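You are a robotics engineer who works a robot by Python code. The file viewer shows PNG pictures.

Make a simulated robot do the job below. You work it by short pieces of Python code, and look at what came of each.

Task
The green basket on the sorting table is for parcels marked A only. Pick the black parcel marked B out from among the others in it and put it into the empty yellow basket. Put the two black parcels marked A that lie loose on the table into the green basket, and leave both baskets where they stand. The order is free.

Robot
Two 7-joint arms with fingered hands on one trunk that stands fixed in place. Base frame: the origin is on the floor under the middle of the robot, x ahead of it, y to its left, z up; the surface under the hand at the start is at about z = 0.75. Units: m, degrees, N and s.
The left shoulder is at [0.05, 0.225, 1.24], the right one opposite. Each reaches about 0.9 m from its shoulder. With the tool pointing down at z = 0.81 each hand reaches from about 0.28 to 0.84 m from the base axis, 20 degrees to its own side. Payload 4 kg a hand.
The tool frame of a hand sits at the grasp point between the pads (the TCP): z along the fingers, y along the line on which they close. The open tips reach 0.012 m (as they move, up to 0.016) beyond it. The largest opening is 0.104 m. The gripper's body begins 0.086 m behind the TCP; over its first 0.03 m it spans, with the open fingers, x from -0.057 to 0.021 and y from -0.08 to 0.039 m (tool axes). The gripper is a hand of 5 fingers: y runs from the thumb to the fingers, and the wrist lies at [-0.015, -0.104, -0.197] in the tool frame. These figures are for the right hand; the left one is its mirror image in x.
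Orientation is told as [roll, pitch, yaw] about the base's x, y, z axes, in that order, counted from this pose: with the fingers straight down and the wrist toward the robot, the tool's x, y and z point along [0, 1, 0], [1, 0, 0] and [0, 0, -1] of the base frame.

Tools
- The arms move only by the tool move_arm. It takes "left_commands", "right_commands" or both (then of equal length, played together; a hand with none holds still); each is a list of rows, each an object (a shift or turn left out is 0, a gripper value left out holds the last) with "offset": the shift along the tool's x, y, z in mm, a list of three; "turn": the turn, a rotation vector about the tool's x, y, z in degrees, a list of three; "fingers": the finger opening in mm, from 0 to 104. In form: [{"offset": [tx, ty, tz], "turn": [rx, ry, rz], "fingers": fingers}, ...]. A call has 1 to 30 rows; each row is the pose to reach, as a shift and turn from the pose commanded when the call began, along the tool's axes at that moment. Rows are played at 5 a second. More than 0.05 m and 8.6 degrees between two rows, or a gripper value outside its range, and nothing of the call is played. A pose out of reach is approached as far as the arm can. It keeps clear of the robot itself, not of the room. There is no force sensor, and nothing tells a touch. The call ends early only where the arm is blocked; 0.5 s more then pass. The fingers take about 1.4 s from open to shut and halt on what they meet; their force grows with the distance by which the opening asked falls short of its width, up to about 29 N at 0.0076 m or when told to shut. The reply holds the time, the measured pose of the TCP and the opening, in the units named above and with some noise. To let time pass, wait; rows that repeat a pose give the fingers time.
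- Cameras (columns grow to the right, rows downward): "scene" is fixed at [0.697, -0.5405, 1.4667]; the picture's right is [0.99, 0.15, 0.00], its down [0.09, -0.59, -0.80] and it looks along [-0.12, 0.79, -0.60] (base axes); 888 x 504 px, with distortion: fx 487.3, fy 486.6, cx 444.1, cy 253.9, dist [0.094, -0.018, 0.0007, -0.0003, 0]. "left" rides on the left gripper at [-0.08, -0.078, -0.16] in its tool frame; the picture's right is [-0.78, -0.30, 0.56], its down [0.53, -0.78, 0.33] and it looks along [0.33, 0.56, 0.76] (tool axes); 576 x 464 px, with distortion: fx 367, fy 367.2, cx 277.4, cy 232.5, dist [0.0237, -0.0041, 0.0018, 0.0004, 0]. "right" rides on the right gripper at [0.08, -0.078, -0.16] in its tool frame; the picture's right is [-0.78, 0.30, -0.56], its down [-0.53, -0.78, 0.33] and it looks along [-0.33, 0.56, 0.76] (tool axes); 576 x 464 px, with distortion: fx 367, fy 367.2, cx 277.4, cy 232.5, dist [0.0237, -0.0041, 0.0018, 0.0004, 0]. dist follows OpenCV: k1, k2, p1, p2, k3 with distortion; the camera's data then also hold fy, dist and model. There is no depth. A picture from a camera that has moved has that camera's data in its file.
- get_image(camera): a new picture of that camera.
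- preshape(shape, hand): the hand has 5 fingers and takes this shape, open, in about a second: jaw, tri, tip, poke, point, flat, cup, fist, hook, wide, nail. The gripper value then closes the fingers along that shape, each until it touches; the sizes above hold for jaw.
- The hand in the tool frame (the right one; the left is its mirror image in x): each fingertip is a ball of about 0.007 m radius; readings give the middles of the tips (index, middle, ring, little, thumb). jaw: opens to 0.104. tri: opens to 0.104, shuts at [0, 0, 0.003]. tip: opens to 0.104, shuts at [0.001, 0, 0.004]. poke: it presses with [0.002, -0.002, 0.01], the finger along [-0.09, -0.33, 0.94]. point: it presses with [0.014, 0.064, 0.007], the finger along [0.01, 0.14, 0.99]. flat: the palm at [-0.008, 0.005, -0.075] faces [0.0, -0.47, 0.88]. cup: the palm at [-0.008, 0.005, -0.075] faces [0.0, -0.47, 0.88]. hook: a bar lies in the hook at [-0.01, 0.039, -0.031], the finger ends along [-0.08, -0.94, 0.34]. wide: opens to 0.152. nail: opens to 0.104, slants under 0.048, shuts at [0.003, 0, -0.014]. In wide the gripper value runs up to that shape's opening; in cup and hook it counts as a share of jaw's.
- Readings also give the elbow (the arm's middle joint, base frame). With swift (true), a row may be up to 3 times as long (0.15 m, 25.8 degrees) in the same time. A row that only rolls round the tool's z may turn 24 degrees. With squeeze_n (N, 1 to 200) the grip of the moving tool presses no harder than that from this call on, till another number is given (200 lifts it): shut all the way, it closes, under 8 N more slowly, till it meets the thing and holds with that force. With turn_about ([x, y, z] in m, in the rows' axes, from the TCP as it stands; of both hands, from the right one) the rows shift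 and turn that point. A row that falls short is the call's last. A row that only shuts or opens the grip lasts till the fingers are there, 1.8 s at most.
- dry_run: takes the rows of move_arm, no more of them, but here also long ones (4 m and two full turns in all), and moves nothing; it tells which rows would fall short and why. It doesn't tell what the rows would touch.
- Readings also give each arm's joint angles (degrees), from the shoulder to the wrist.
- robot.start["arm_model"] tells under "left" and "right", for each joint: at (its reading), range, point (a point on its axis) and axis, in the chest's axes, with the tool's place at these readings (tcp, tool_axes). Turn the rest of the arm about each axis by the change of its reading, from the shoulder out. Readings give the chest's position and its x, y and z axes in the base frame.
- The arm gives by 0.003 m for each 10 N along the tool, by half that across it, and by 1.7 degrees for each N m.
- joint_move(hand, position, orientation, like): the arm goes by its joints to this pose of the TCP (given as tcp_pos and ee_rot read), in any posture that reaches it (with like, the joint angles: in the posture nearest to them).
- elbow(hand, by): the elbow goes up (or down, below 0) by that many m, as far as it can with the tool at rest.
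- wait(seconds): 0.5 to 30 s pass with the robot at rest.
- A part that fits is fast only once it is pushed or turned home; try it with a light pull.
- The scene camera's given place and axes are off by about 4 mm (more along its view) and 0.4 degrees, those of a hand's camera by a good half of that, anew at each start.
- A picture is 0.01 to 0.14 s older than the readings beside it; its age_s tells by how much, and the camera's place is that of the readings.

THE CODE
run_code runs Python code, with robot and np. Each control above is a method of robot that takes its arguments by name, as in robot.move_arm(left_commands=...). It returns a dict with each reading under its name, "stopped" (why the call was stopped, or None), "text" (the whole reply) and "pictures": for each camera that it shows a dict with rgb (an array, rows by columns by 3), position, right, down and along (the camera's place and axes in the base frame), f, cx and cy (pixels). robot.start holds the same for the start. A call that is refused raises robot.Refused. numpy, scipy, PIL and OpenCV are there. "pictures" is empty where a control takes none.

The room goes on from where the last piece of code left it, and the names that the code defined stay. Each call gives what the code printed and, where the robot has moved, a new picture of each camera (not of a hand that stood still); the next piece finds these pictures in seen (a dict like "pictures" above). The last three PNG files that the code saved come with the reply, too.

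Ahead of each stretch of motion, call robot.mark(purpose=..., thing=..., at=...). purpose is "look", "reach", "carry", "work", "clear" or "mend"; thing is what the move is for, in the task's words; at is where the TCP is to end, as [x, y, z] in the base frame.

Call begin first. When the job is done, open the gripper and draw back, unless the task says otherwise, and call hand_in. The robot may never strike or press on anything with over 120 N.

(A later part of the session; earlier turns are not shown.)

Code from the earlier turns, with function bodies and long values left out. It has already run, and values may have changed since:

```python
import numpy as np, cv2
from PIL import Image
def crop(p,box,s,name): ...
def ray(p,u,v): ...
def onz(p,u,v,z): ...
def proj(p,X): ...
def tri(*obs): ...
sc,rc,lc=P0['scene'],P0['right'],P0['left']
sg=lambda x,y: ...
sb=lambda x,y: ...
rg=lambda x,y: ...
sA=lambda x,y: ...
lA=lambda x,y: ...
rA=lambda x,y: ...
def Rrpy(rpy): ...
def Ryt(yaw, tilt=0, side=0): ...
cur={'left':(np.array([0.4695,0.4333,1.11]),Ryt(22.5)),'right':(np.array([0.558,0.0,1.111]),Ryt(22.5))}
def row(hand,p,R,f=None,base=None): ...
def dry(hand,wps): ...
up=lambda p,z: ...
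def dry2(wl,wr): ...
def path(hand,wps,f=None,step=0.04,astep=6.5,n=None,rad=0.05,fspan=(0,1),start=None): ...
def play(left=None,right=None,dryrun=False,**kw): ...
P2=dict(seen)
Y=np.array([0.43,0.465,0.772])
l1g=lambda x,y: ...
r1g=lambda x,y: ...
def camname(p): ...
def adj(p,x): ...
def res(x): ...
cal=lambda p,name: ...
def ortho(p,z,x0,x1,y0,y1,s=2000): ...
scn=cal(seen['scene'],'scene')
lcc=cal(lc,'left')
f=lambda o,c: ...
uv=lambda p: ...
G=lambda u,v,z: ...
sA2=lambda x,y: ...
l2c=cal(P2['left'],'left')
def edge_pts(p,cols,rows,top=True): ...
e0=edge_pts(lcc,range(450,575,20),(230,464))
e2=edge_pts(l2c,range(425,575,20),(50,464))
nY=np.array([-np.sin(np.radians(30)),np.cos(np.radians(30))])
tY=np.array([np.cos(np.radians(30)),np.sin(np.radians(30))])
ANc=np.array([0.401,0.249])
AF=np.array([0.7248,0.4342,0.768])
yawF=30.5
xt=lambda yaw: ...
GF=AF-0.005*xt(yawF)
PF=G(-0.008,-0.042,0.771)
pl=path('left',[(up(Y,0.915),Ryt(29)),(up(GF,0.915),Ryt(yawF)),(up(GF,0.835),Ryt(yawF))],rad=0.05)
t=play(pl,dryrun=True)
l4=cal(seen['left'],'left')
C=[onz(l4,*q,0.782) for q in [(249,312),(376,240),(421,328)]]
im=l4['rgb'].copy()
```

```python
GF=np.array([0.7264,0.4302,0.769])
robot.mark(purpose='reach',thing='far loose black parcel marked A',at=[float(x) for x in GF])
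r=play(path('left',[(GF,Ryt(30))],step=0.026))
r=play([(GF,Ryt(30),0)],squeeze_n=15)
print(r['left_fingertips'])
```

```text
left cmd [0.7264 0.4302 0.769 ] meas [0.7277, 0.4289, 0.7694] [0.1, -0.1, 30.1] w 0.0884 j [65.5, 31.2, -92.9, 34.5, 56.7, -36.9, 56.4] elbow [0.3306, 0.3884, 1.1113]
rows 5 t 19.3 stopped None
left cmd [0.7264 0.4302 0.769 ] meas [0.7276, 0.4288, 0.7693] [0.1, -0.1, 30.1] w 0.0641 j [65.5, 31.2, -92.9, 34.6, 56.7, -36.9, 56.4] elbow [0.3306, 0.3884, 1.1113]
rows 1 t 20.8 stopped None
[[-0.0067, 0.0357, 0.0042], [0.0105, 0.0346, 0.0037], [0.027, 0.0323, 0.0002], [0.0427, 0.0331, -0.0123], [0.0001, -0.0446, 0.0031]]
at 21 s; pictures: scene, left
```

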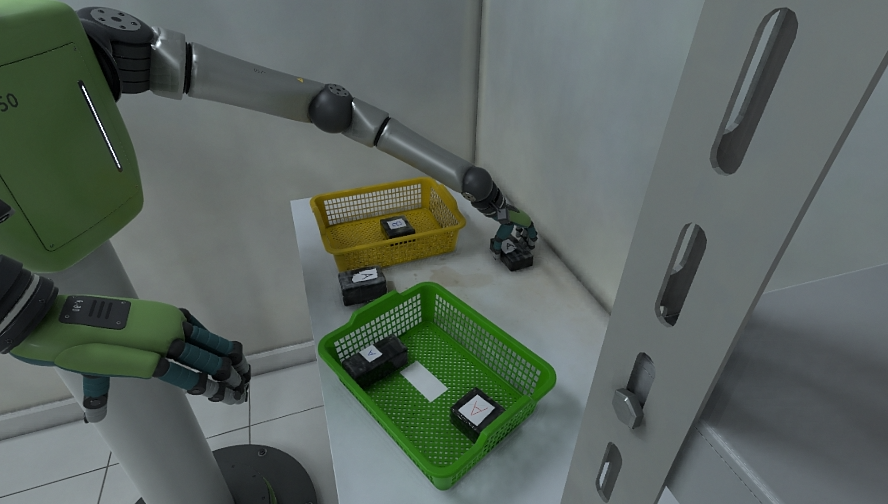

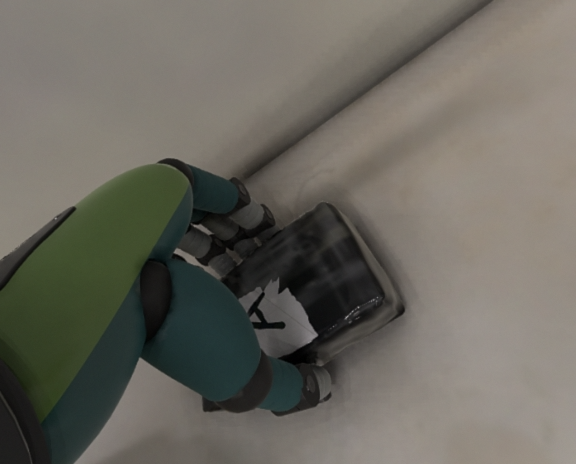

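```python
PF=G(-0.005,-0.037,0.7715)
pl=path('left',[(up(GF+[-0.01,-0.01,0],0.915),Ryt(30)),(up(PF,0.925),Ryt(50)),(up(PF,0.86),Ryt(50))],rad=0.055)
t=play(pl,dryrun=True);print(t,len(pl))
if t.startswith('every'):
    robot.mark(purpose='carry',thing='far loose black parcel marked A',at=[float(x) for x in PF])
    r=play(pl); print(r['left_fingertips'])
```

```text
every row is in reach
left fingertips at the last pose, as now bent (base frame): [[0.603, 0.004, 0.856], [0.589, 0.015, 0.856], [0.575, 0.023, 0.86], [0.563, 0.034, 0.872], [0.547, -0.053, 0.857]] 19
left cmd [ 0.5746 -0.0194  0.86  ] meas [0.5748, -0.0181, 0.8571] [-0.1, 0.0, 49.8] w 0.0587 j [71.3, 1.3, -95.6, 71.4, 42.9, -99.2, 123.2] elbow [0.3816, 0.2163, 1.1281]
rows 19 t 25.1 stopped None
[[-0.0059, 0.0354, 0.0033], [0.0106, 0.0341, 0.0041], [0.0264, 0.0343, -0.0004], [0.0431, 0.0296, -0.0121], [0.0012, -0.0415, 0.0028]]
at 25 s; pictures: scene, left
```

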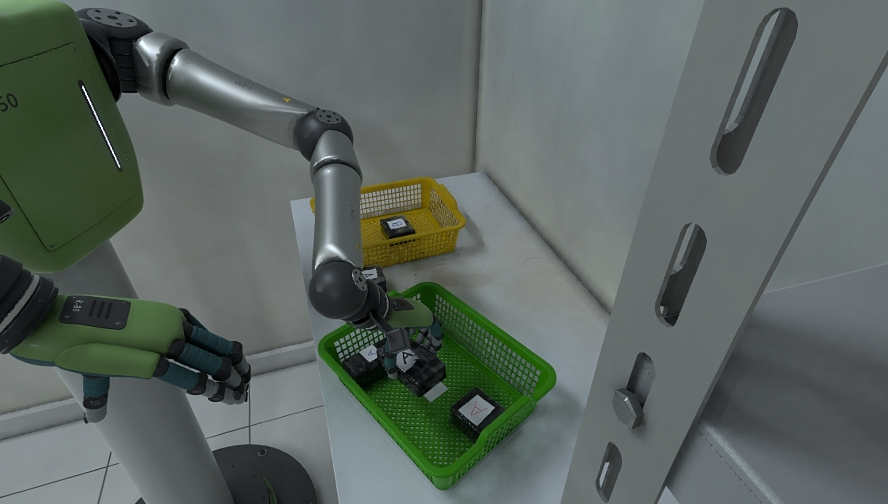

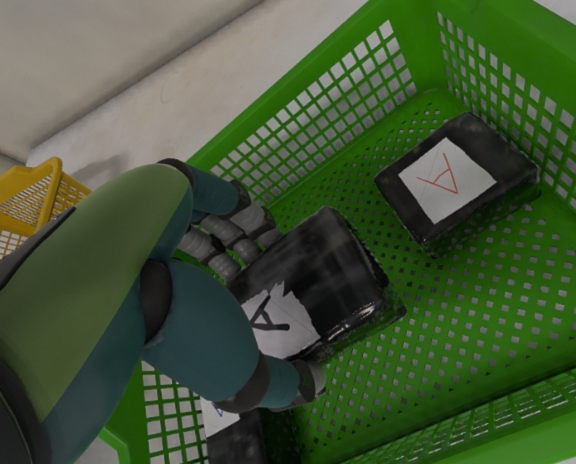

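```python
PF=G(-0.005,-0.037,0.772)
r=play(path('left',[(PF,Ryt(50))],step=0.028))
print(r['left_fingertips'])
robot.mark(purpose='clear',thing='far loose black parcel marked A',at=[float(x) for x in PF])
r=play([(PF,Ryt(50),80)])
```

```text
left cmd [ 0.5746 -0.0194  0.772 ] meas [0.5761, -0.0197, 0.7776] [-0.2, 0.1, 49.8] w 0.0585 j [61.9, -1.9, -94.5, 60.6, 33.9, -92.1, 121.1] elbow [0.3577, 0.1924, 1.0761]
rows 6 t 26.6 stopped None
[[-0.0048, 0.0339, 0.0044], [0.0098, 0.034, 0.0042], [0.0266, 0.0327, 0.0007], [0.0431, 0.0296, -0.0121], [-0.0019, -0.0411, 0.0034]]
left cmd [ 0.5746 -0.0194  0.772 ] meas [0.5752, -0.0201, 0.7707] [-0.1, 0.0, 49.8] w 0.0805 j [61.4, -2.3, -94.8, 59.8, 33.7, -91.6, 121.3] elbow [0.355, 0.1891, 1.07]
rows 1 t 28.0 stopped None
at 28 s; pictures: scene, left
```

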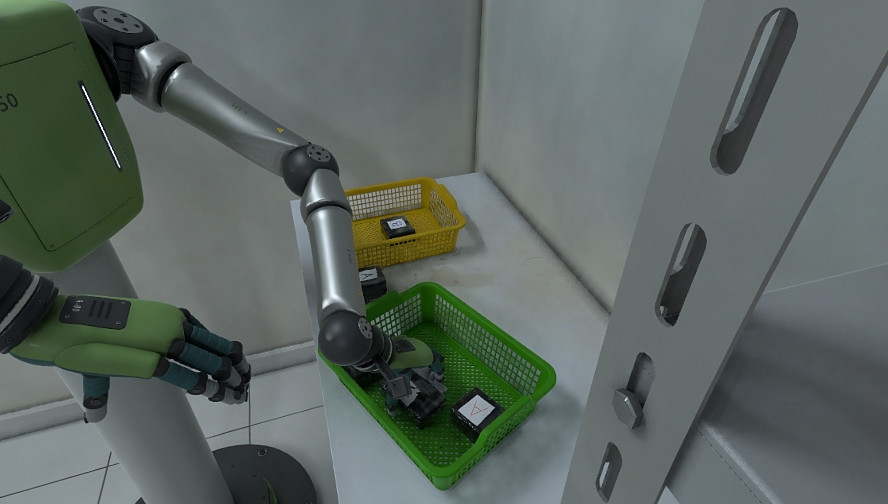

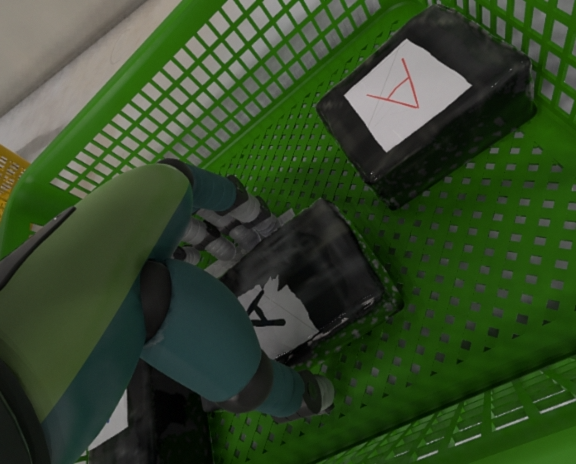

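```python
AN=np.array([0.401,0.249,0.777]); yawN=28
GN=AN+0.003*xt(yawN)
LW=(np.array([0.58,0.46,1.06]),Ryt(25))
PN=G(-0.03,0.055,0.783)
wr=[(np.array([0.42,0.0,1.02]),Ryt(yawN)),(up(GN,0.89),Ryt(yawN)),(GN,Ryt(yawN)),(up(GN,0.92),Ryt(yawN)),(up(PN,0.93),Ryt(-39.5)),(PN,Ryt(-39.5))]
wl=[(up(PF,0.95),Ryt(50))]+[LW]*5
wr[0]=cur['right']; wl.insert(1,LW); wr.insert(1,(np.array([0.42,0.0,1.02]),Ryt(yawN)))
print(dry2(wl,wr))
pl=path('left',[(up(PF,0.94),Ryt(50)),LW],rad=0.06)
pr=path('right',[(up(GN-0.03*xt(yawN),0.93),Ryt(yawN)),(up(GN,0.875),Ryt(yawN))])
print(len(pl),len(pr))
hold=[(cur['right'][0],cur['right'][1],None)]
for k in (6,8,10):
    print(k,play(pl,hold*k+pr,dryrun=True)[:200])
```

```text
every row is in reach
left fingertips at the last pose, as now bent (base frame): [[0.625, 0.475, 1.056], [0.618, 0.49, 1.056], [0.613, 0.505, 1.06], [0.607, 0.52, 1.075], [0.537, 0.44, 1.057]]
right fingertips at the last pose, as now bent (base frame): [[0.663, 0.035, 0.78], [0.653, 0.022, 0.779], [0.642, 0.009, 0.783], [0.631, -0.002, 0.802], [0.569, 0.105, 0.781]]
19 17
6 every row is in reach
left fingertips at the last pose, as now bent (base frame): [[0.625, 0.475, 1.056], [0.618, 0.49, 1.056], [0.613, 0.505, 1.06], [0.607, 0.52, 1.075], [0.537, 0.44, 1.057]]
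right 
8 every row is in reach
left fingertips at the last pose, as now bent (base frame): [[0.625, 0.475, 1.056], [0.618, 0.49, 1.056], [0.613, 0.505, 1.06], [0.607, 0.52, 1.075], [0.537, 0.44, 1.057]]
right 
10 every row is in reach
left fingertips at the last pose, as now bent (base frame): [[0.625, 0.475, 1.056], [0.618, 0.49, 1.056], [0.613, 0.505, 1.06], [0.607, 0.52, 1.075], [0.537, 0.44, 1.057]]
right
at 28 s; pictures: scene
```

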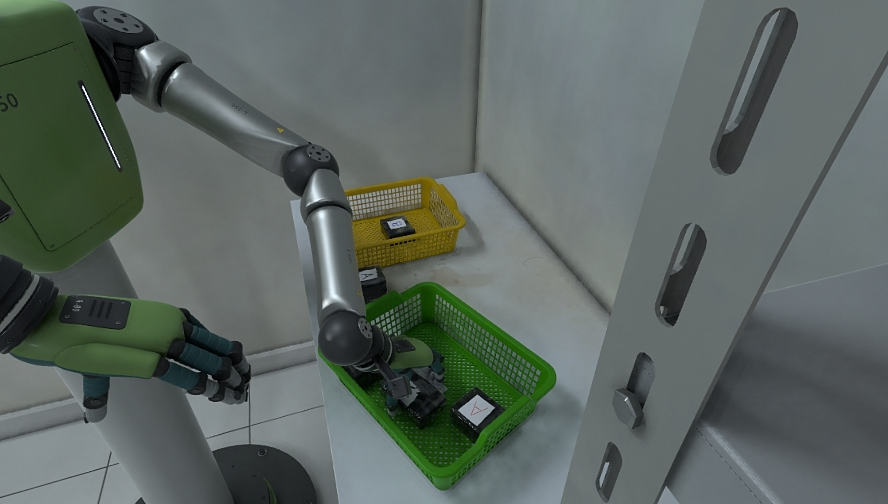

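```python
robot.mark(purpose='reach',thing='near loose black parcel marked A',at=[float(x) for x in GN])
q=robot.preshape(shape='wide',hand='right'); print(q['right_gripper_width'],q['right_fingertips'],q['right_tcp_pos'])
pr=path('right',[(up(GN-0.03*xt(yawN),0.93),Ryt(yawN)),(up(GN,0.865),Ryt(yawN))],f=122,fspan=(0.1,1))
r=play(pl,hold*9+pr); print(r['right_fingertips'])
```

```text
0.1513 [[0.0062, 0.0827, -0.0143], [-0.0105, 0.0821, -0.0127], [-0.0281, 0.0821, -0.0144], [-0.0443, 0.0741, -0.0335], [0.0, -0.0821, -0.0143]] [0.4009, -0.2799, 1.0772]
left cmd [0.58 0.46 1.06] meas [0.5807, 0.4597, 1.0594] [-0.1, 0.1, 24.9] w 0.08 j [85.0, 72.6, -81.1, 97.9, 60.0, -70.9, 54.0] elbow [0.1757, 0.5543, 1.2355]
right cmd [0.3996 0.2516 0.865 ] meas [0.3989, 0.2514, 0.865] [0.1, 0.0, 27.8] w 0.1227 j [55.8, -10.6, -89.8, 86.7, 21.6, -80.3, 69.7] elbow [0.3321, -0.1407, 1.0475]
rows 26 t 34.6 stopped None
[[0.0063, 0.0672, -0.003], [-0.0106, 0.0686, -0.0009], [-0.028, 0.0691, -0.0049], [-0.0427, 0.0659, -0.0259], [-0.0005, -0.0683, -0.0034]]
at 35 s; pictures: scene, right, left
```

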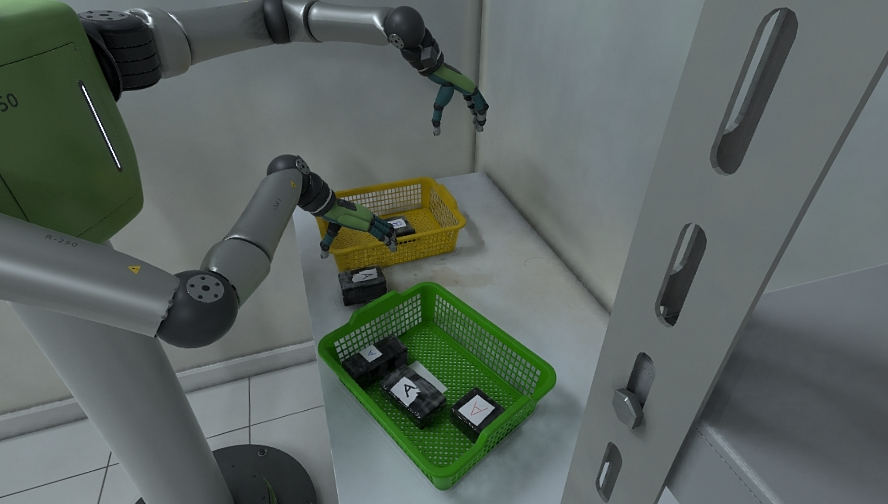

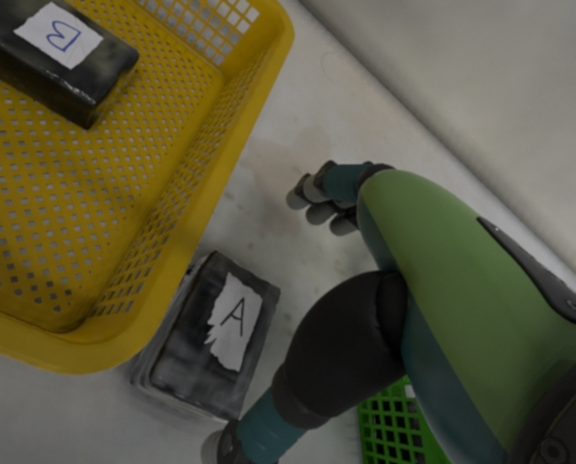

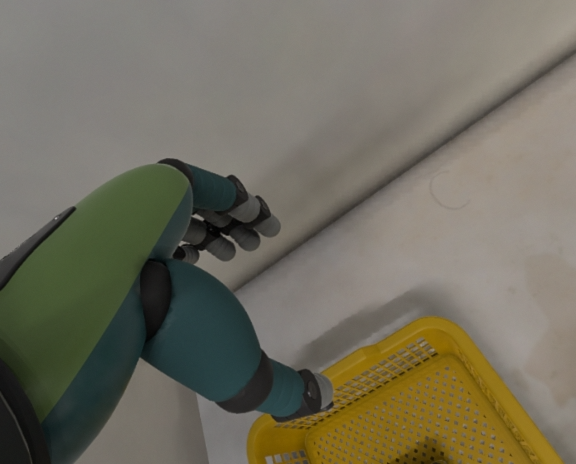

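```python
r5=cal(seen['right'],'right'); s5=cal(seen['scene'],'scene')
crop(r5,(110,230,310,440),5,'r5.png')
crop(s5,(330,300,530,460),6,'s5.png')
for a,b in [((185,330),(148,382)),((765,213),(215,251)),((853,430),(281,290)),((240,560),(238,421))]:
    print(tri(sA2(*a),(r5,*b)), onz(r5,*b,0.797))
print('apex',tri(sA2(672,342),(r5,243,298)))
for q in [(160,323),(200,238),(250,130)]:
    p=onz(r5,*q,0.838); print('rim',p,(p[:2]-ANc)@nY)
```

```text
(array([0.3477, 0.2486, 0.7984]), [0.0009, 0.0009]) [0.3473 0.2479 0.797 ]
(array([0.4292, 0.2901, 0.7989]), [0.0013, 0.0013]) [0.429  0.2893 0.797 ]
(array([0.4569, 0.2386, 0.7999]), [0.0009, 0.0009]) [0.4581 0.2376 0.797 ]
(array([0.3754, 0.1952, 0.8006]), [0.0, 0.0]) [0.3767 0.1938 0.797 ]
apex (array([0.4248, 0.2523, 0.8023]), [0.001, 0.001])
rim [0.3568 0.2734 0.838 ] 0.04323653000178068
rim [0.4013 0.2994 0.838 ] 0.04348056975408159
rim [0.4824 0.3472 0.838 ] 0.044305482713635436
at 35 s; pictures: r5.png, s5.png
```

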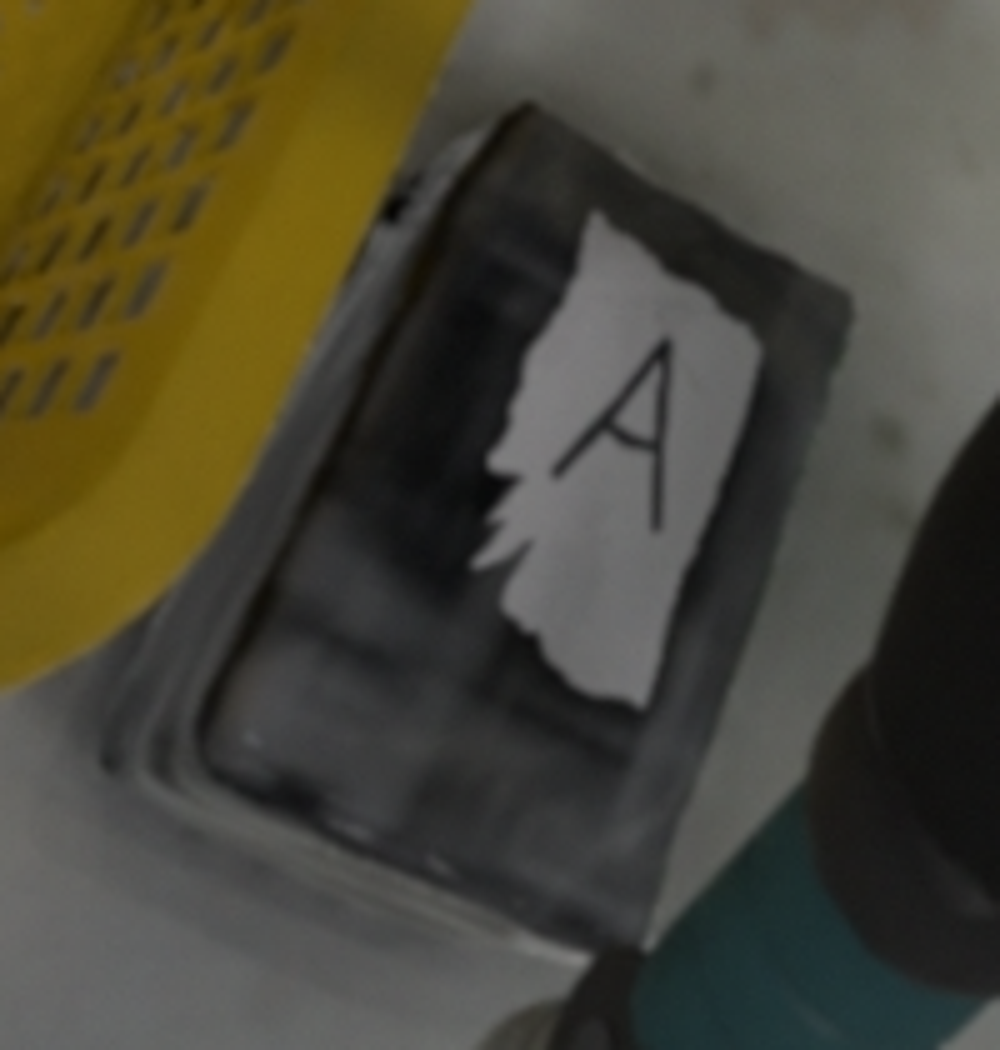

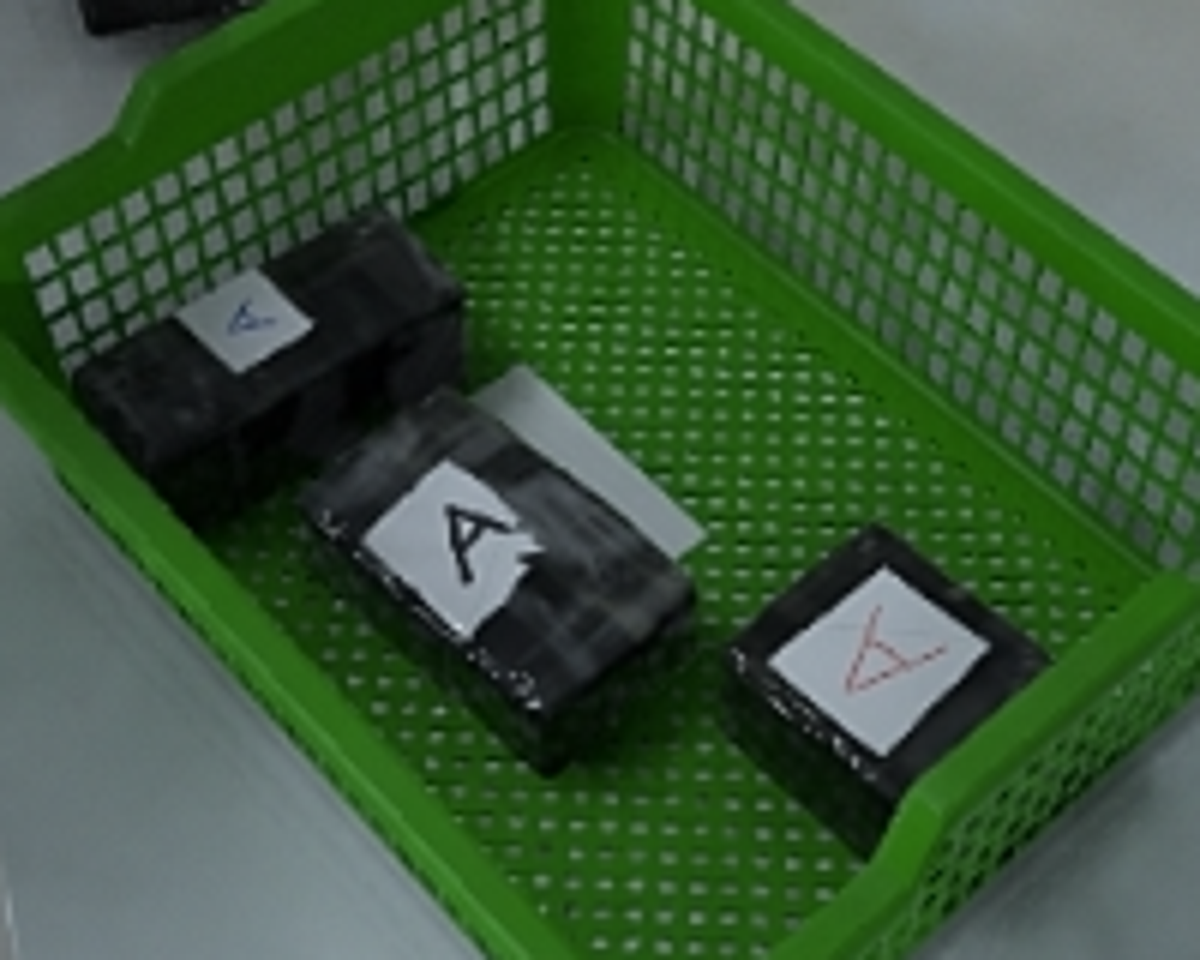

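```python
print('placed A',[uv(onz(s5,330+x/6-0.5,300+y/6-0.5,0.787)) for x,y in [(447,388),(697,585),(545,712),(298,492)]])
yawN=27.5
AN=np.array([0.4023,0.243,0.778]); GN=AN+0.004*xt(yawN)+[0.0005,0,0]
robot.mark(purpose='reach',thing='near loose black parcel marked A',at=[float(x) for x in GN])
r=play(right=path('right',[(up(GN,0.83),Ryt(yawN)),(GN,Ryt(yawN))],step=0.027))
r=play(right=[(GN,Ryt(yawN),0)],squeeze_n=15)
print(r['right_fingertips'])
```

```text
placed A [array([-0.06 , -0.018]), array([ 0.042, -0.009]), array([ 0.044, -0.067]), array([-0.059, -0.074])]
right cmd [0.401  0.2465 0.778 ] meas [0.4003, 0.246, 0.7791] [0.2, 0.0, 27.5] w 0.1227 j [47.9, -10.0, -93.0, 77.7, 14.0, -70.9, 70.0] elbow [0.3046, -0.1449, 1.0104]
rows 6 t 36.1 stopped None
right cmd [0.401  0.2465 0.778 ] meas [0.4013, 0.2467, 0.7812] [0.2, -0.4, 27.4] w 0.1064 j [48.0, -10.0, -93.0, 78.0, 13.8, -70.9, 70.1] elbow [0.306, -0.1447, 1.0076]
rows 1 t 37.2 stopped None
[[0.0069, 0.0603, 0.0022], [-0.0115, 0.0528, 0.0045], [-0.0271, 0.0534, 0.0001], [-0.0432, 0.0568, -0.0179], [0.0002, -0.0636, -0.001]]
at 37 s; pictures: scene, right
```

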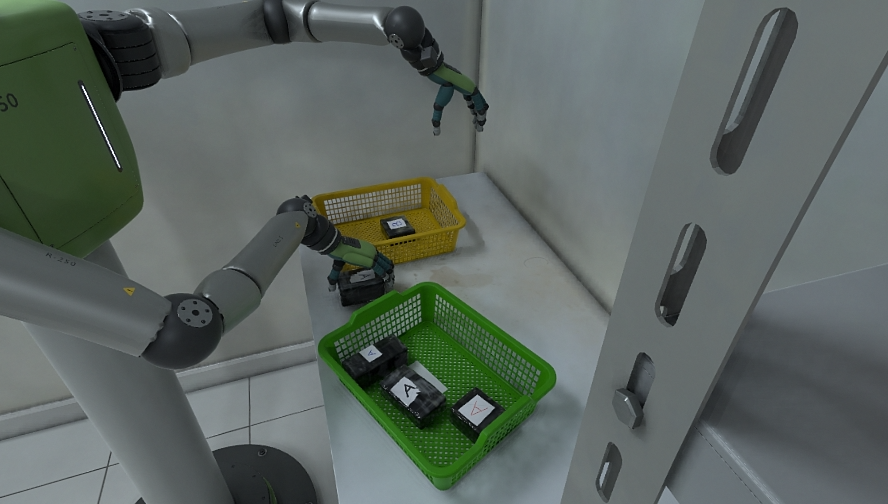

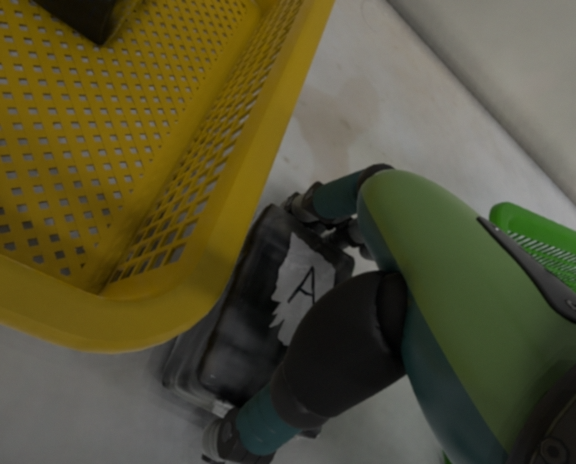

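```python
r6=cal(seen['right'],'right'); s6=cal(seen['scene'],'scene')
crop(r6,(150,150,400,464),4,'r6.png')
crop(s6,(310,225,420,320),11,'s6.png')
```

```text
at 37 s; pictures: r6.png, s6.png
```

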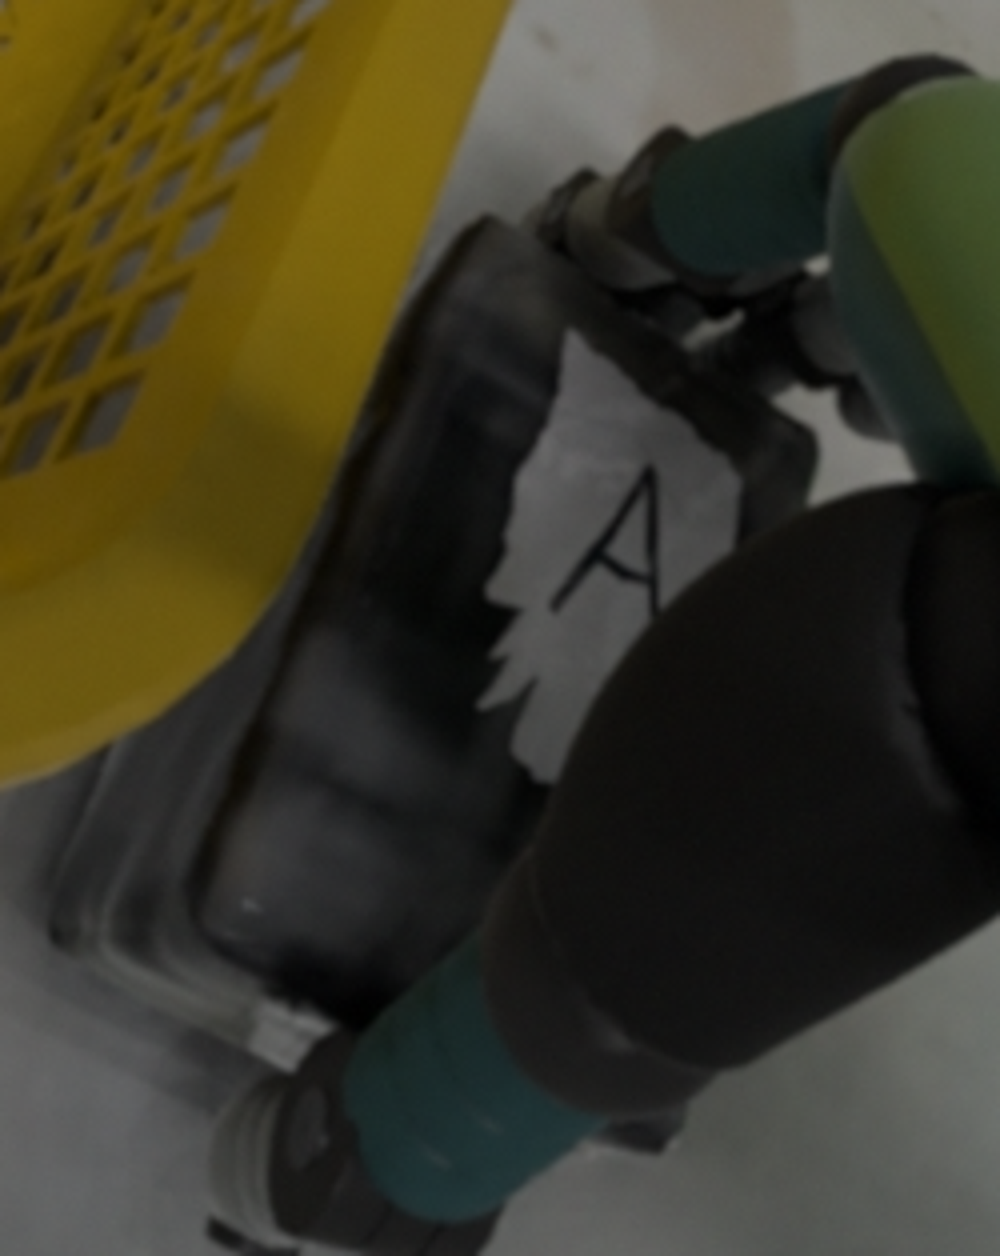

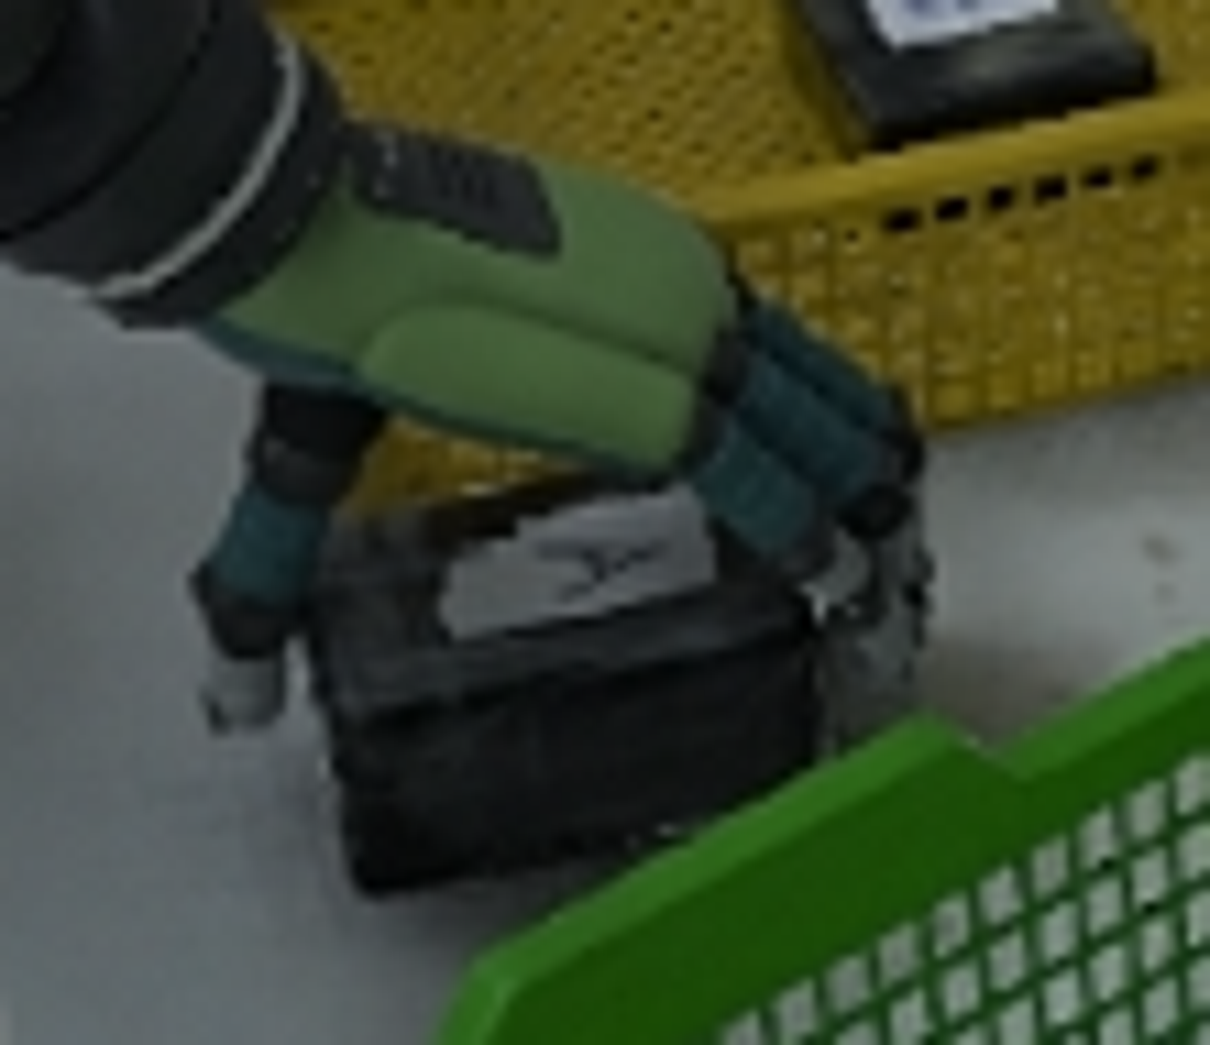

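```python
PN=G(-0.028,0.052,0.787)
robot.mark(purpose='carry',thing='near loose black parcel marked A',at=[float(x) for x in PN])
L1=GN+[0,0,0.024]-0.004*xt(yawN)
r=play(right=path('right',[(L1,Ryt(yawN))],n=3))
print(r['right_fingertips'])
r7=cal(r['pictures']['right'],'right'); s7=cal(r['pictures']['scene'],'scene')
crop(r7,(150,150,400,464),4,'r7.png')
crop(s7,(310,215,420,320),10,'s7.png')
```

```text
right cmd [0.4028 0.243  0.802 ] meas [0.4038, 0.2437, 0.8023] [0.1, 0.2, 27.4] w 0.0899 j [49.3, -9.4, -91.3, 81.1, 15.3, -73.9, 69.0] elbow [0.3087, -0.1495, 1.0168]
rows 3 t 38.3 stopped None
[[0.0065, 0.057, 0.0031], [-0.0109, 0.0521, 0.0034], [-0.0281, 0.052, -0.0009], [-0.0432, 0.0568, -0.0179], [0.0018, -0.0582, 0.0023]]
Traceback (most recent call last):
  File "code25", line 7, in <module>
    r7=cal(r['pictures']['right'],'right'); s7=cal(r['pictures']['scene'],'scene')
           ~~~~~~~~~~~~~^^^^^^^^^
KeyError: 'right'
at 38 s; pictures: scene, right
```

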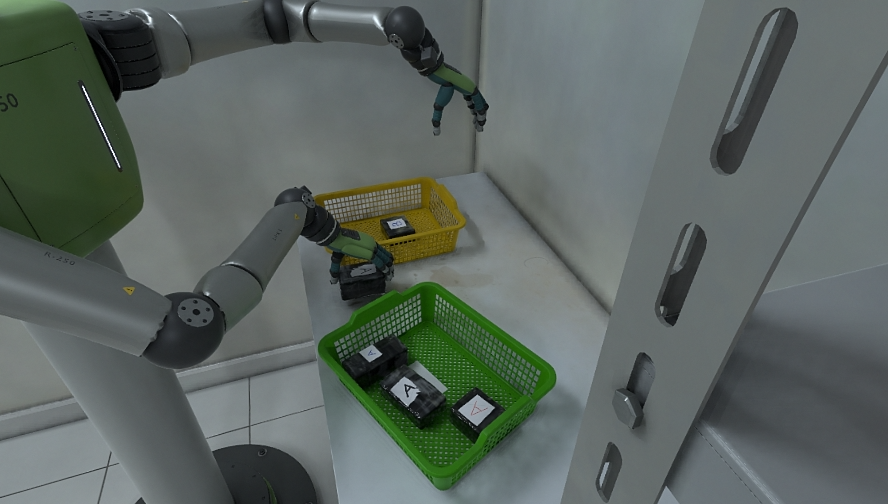

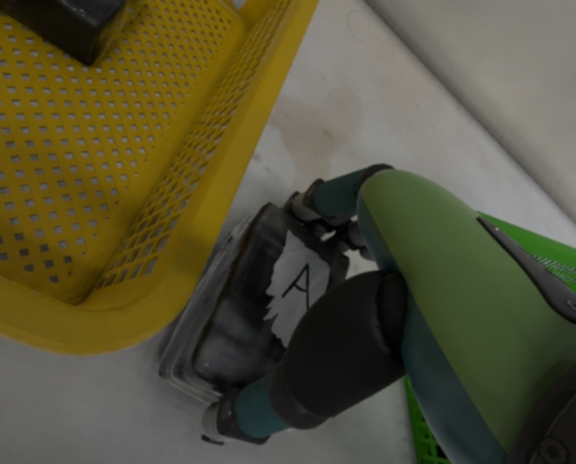

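```python
r7=cal(seen['right'],'right'); s7=cal(seen['scene'],'scene')
crop(r7,(150,150,400,464),4,'r7.png')
crop(s7,(310,215,420,320),10,'s7.png')
q=robot.get_image(camera='right'); print({k:v for k,v in q.items() if k.startswith('right_')})
```

```text
{}
at 38 s; pictures: r7.png, s7.png
```

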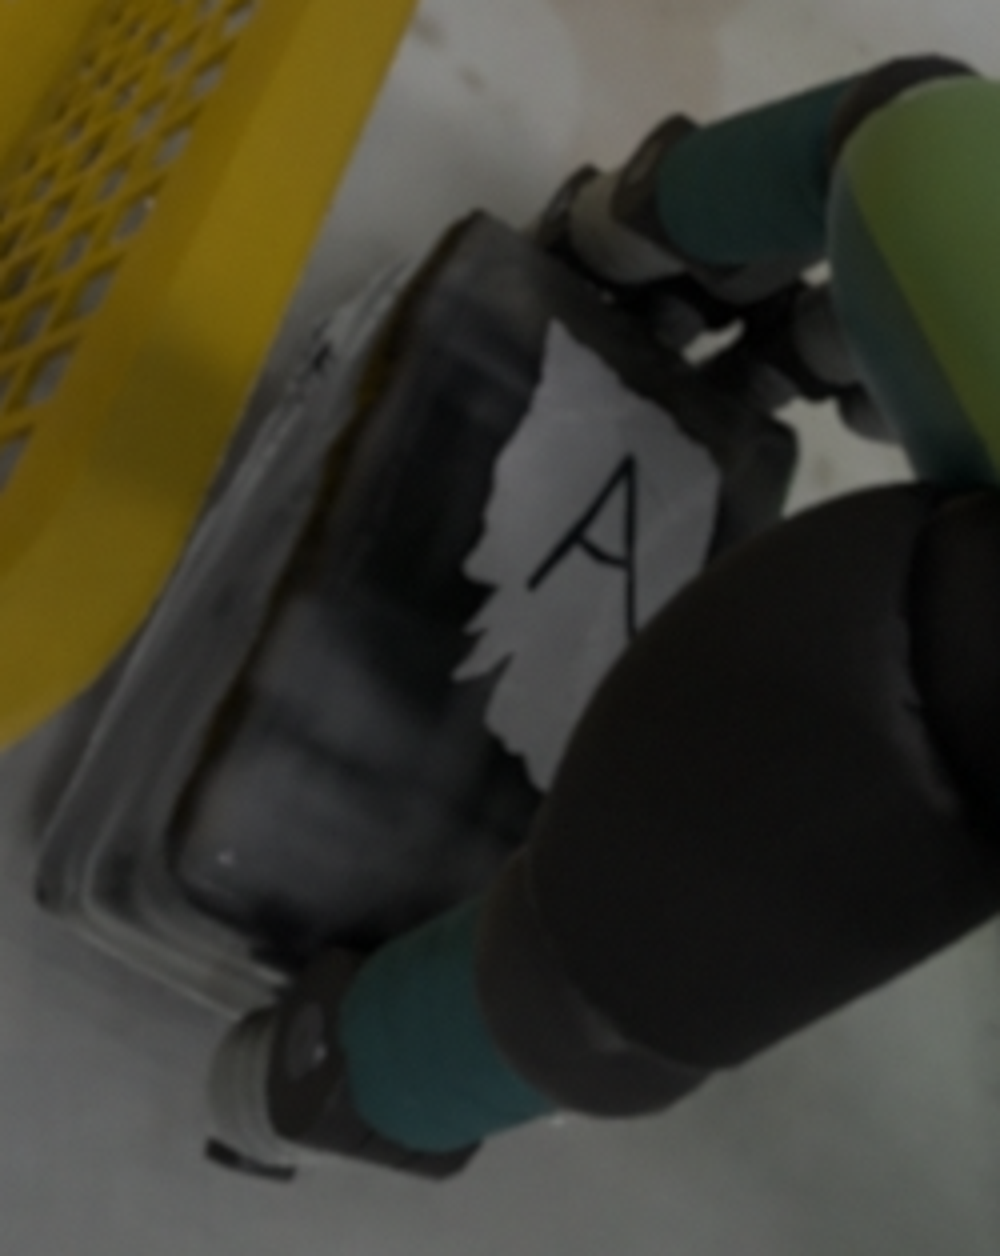

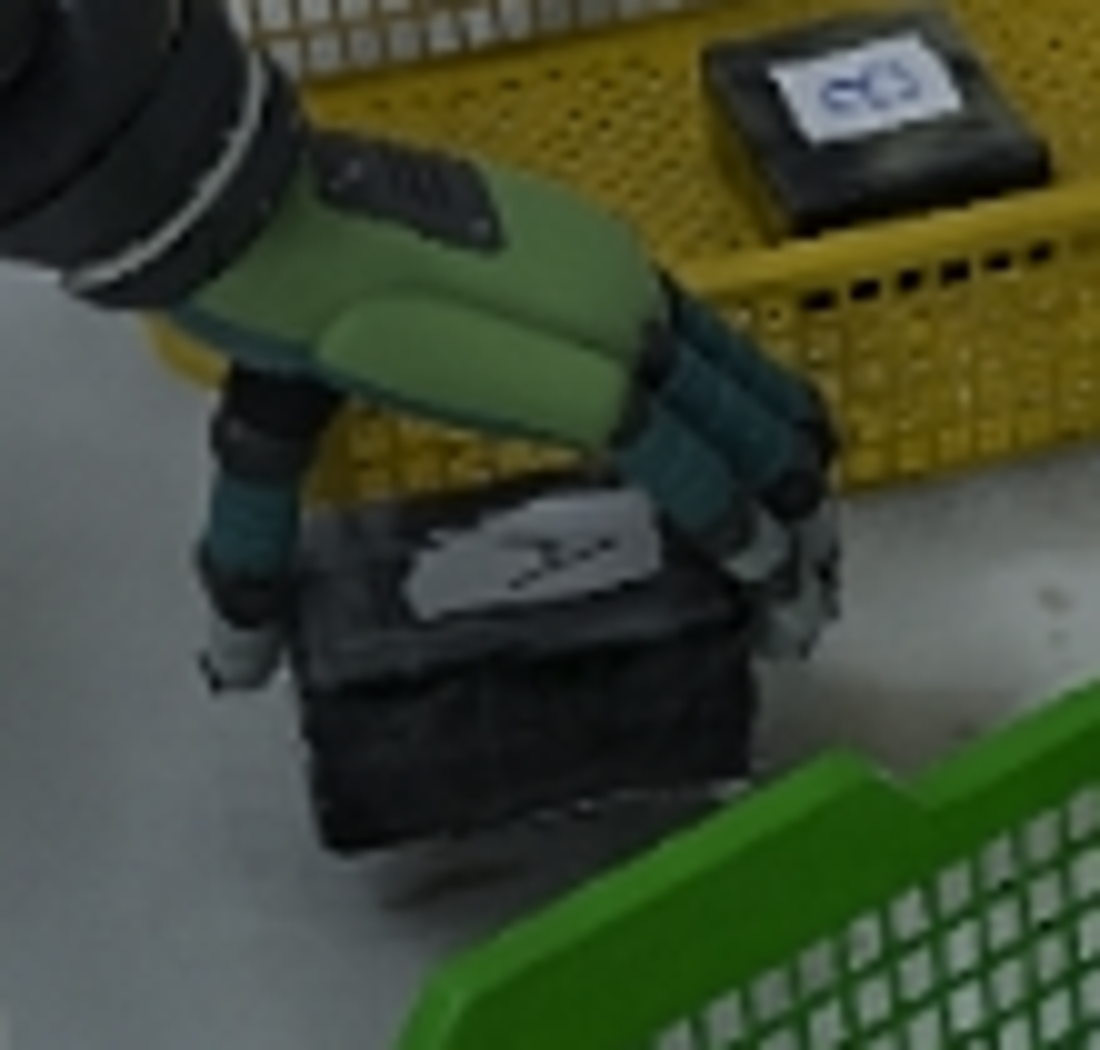

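```python
R7=lambda x,y:(r7,150+x/4-0.5,150+y/4-0.5); S7=lambda x,y:(s7,310+x/10-0.5,215+y/10-0.5)
tcp=np.array([0.4038,0.2437,0.8023]);Rt=Ryt(yawN)
for nm,a,b in [('apex',(632,455),(618,542)),('lab',(553,318),(645,488)),('lab2',(722,475),(662,560)),('corner',(797,432),(748,615))]:
    X,e=tri(R7(*a),S7(*b)); print(nm,X,e,Rt.T@(X-tcp))
L2=up(GN-0.02*xt(yawN),0.94)
PNh=up(PN,0.88)
pr=path('right',[(L2,Ryt(yawN)),(up(PN,0.94),Ryt(-39.5)),(PNh,Ryt(-39.5))],rad=0.04,step=0.035)
t=play(right=pr,dryrun=True);print(t,len(pr))
if t.startswith('every'):
    r=play(right=pr); print(r['right_fingertips'])
```

```text
apex [0.4249 0.2489 0.8195] [0.0007, 0.0007] [-0.0051  0.0211 -0.0172]
lab [0.4259 0.2689 0.8195] [0.0001, 0.0001] [ 0.0121  0.0312 -0.0172]
lab2 [0.4359 0.2401 0.8216] [0.0022, 0.0022] [-0.018   0.0268 -0.0193]
corner [0.4572 0.2344 0.8154] [0.0002, 0.0002] [-0.0329  0.0431 -0.0131]
every row is in reach
right fingertips at the last pose, as now bent (base frame): [[0.662, 0.032, 0.877], [0.647, 0.022, 0.877], [0.636, 0.009, 0.88], [0.63, -0.005, 0.898], [0.57, 0.102, 0.878]] 18
right cmd [0.6135 0.0639 0.88  ] meas [0.6129, 0.0633, 0.8801] [-0.1, 0.3, -39.2] w 0.0902 j [71.5, -5.0, -90.7, 60.8, 38.2, -93.2, 107.8] elbow [0.3762, -0.1744, 1.13]
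rows 18 t 42.3 stopped None
[[0.0058, 0.0552, 0.0037], [-0.0105, 0.0509, 0.0034], [-0.0274, 0.0523, 0.0005], [-0.0428, 0.0475, -0.0146], [0.0003, -0.0588, 0.0017]]
at 42 s; pictures: scene, right
```

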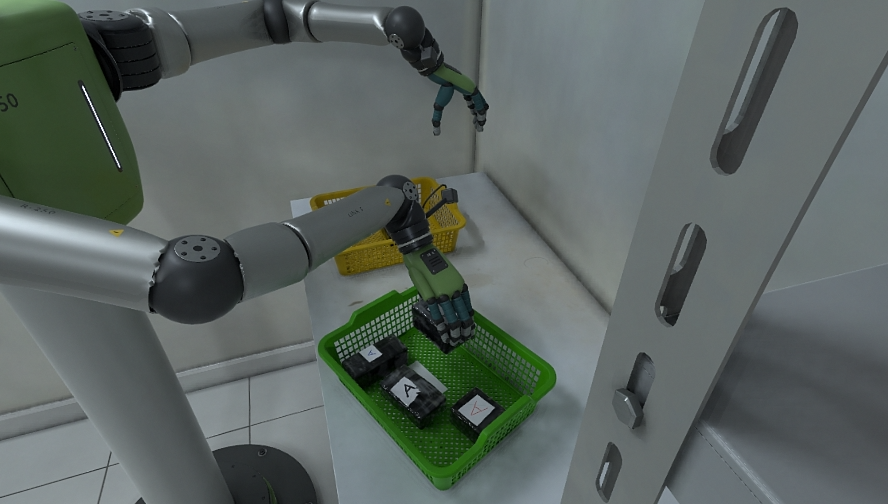

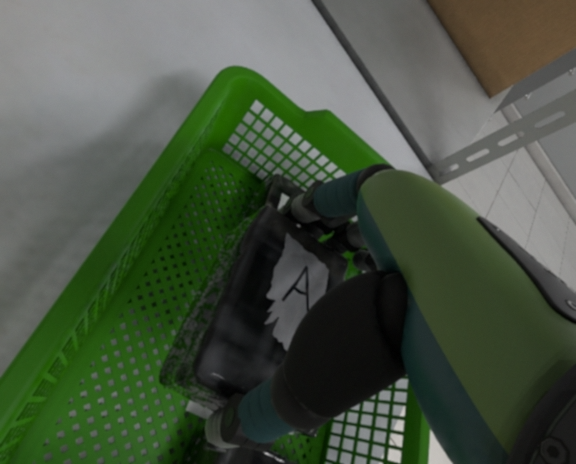

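```python
PN=G(-0.028,0.052,0.790)
r=play(right=path('right',[(PN,Ryt(-39.5))],step=0.026)); print(r['right_fingertips'])
robot.mark(purpose='clear',thing='near loose black parcel marked A',at=[float(x) for x in PN])
r=play(right=[(PN,Ryt(-39.5),116)]); print(r['right_fingertips'])
```

```text
right cmd [0.6135 0.0639 0.79  ] meas [0.6135, 0.0647, 0.7907] [-0.2, 0.3, -39.2] w 0.0901 j [64.3, -9.4, -94.7, 48.2, 34.3, -83.1, 108.5] elbow [0.3553, -0.1506, 1.0881]
rows 6 t 43.8 stopped None
[[0.0063, 0.0557, 0.0024], [-0.0105, 0.0509, 0.0034], [-0.0271, 0.0517, 0.0007], [-0.0428, 0.0475, -0.0146], [0.0011, -0.0593, 0.0008]]
right cmd [0.6135 0.0639 0.79  ] meas [0.6137, 0.0647, 0.7908] [-0.1, 0.3, -39.2] w 0.1148 j [64.3, -9.4, -94.7, 48.2, 34.3, -83.1, 108.5] elbow [0.3553, -0.1506, 1.0881]
rows 1 t 45.4 stopped None
[[0.0058, 0.0645, -0.0005], [-0.011, 0.0646, 0.001], [-0.0273, 0.0657, -0.0034], [-0.0429, 0.0622, -0.0236], [0.0005, -0.0661, -0.0011]]
at 45 s; pictures: scene, right
```

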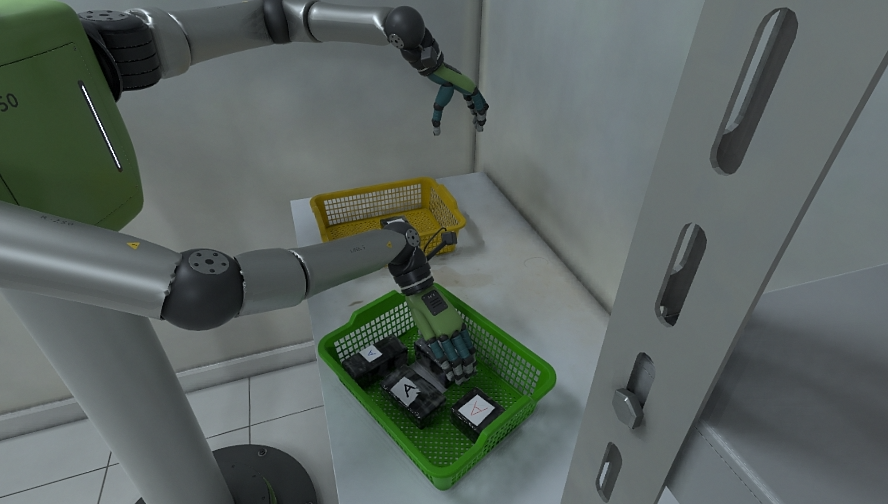

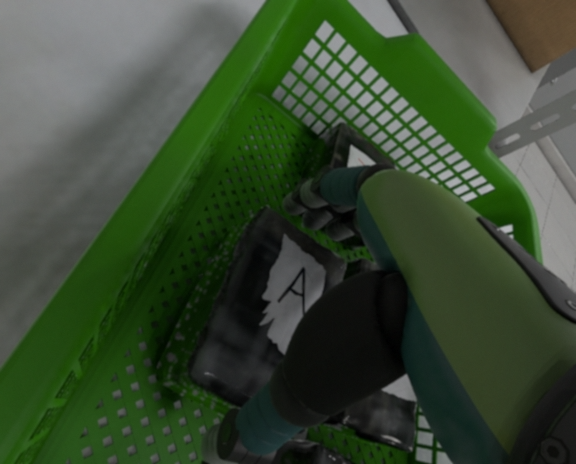

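```python
RE=(np.array([0.47,-0.14,1.04]),Ryt(0))
pr=path('right',[(up(PN,0.94),Ryt(-39.5)),RE],rad=0.05)
t=play(right=pr,dryrun=True);print(t,len(pr))
if t.startswith('every'):
    robot.mark(purpose='clear',thing='near loose black parcel marked A',at=[float(x) for x in RE[0]])
    r=play(right=pr)
```

```text
every row is in reach
right fingertips at the last pose, as now bent (base frame): [[0.534, -0.134, 1.041], [0.535, -0.151, 1.039], [0.536, -0.167, 1.043], [0.532, -0.183, 1.063], [0.404, -0.14, 1.041]] 13
right cmd [ 0.47 -0.14  1.04] meas [0.4711, -0.1407, 1.0411] [0.0, 0.1, -0.2] w 0.1156 j [82.3, 49.0, -81.7, 130.0, 51.3, -88.5, 79.5] elbow [0.2913, -0.479, 1.2077]
rows 13 t 48.5 stopped None
at 48 s; pictures: scene, right
```

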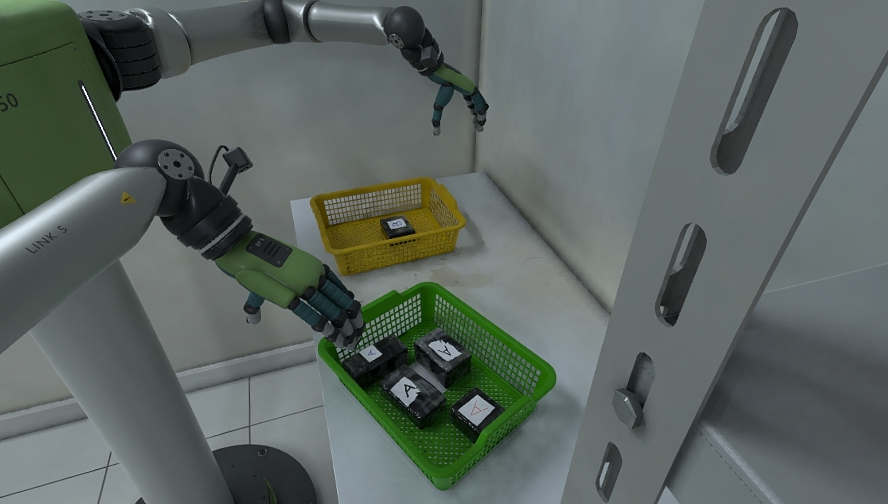

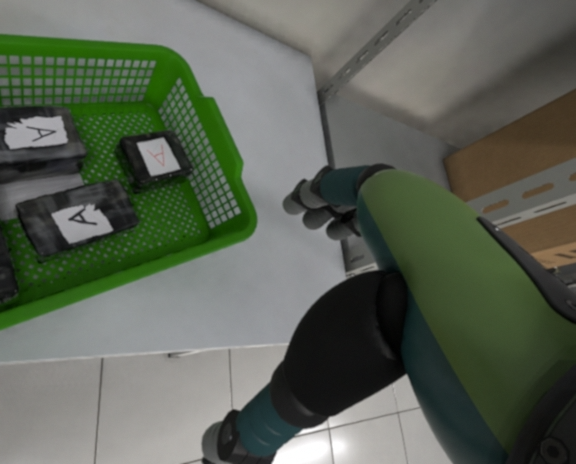

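```python
a=sc['rgb'];b=seen['scene']['rgb']
bl=((a.astype(int)+b)//2).astype(np.uint8)
im=np.hstack([b[160:500,295:570],bl[160:500,295:570]])
Image.fromarray(im).resize((im.shape[1]*3,im.shape[0]*3),Image.BICUBIC).save('final.png')
```

```text
at 48 s; pictures: final.png
```

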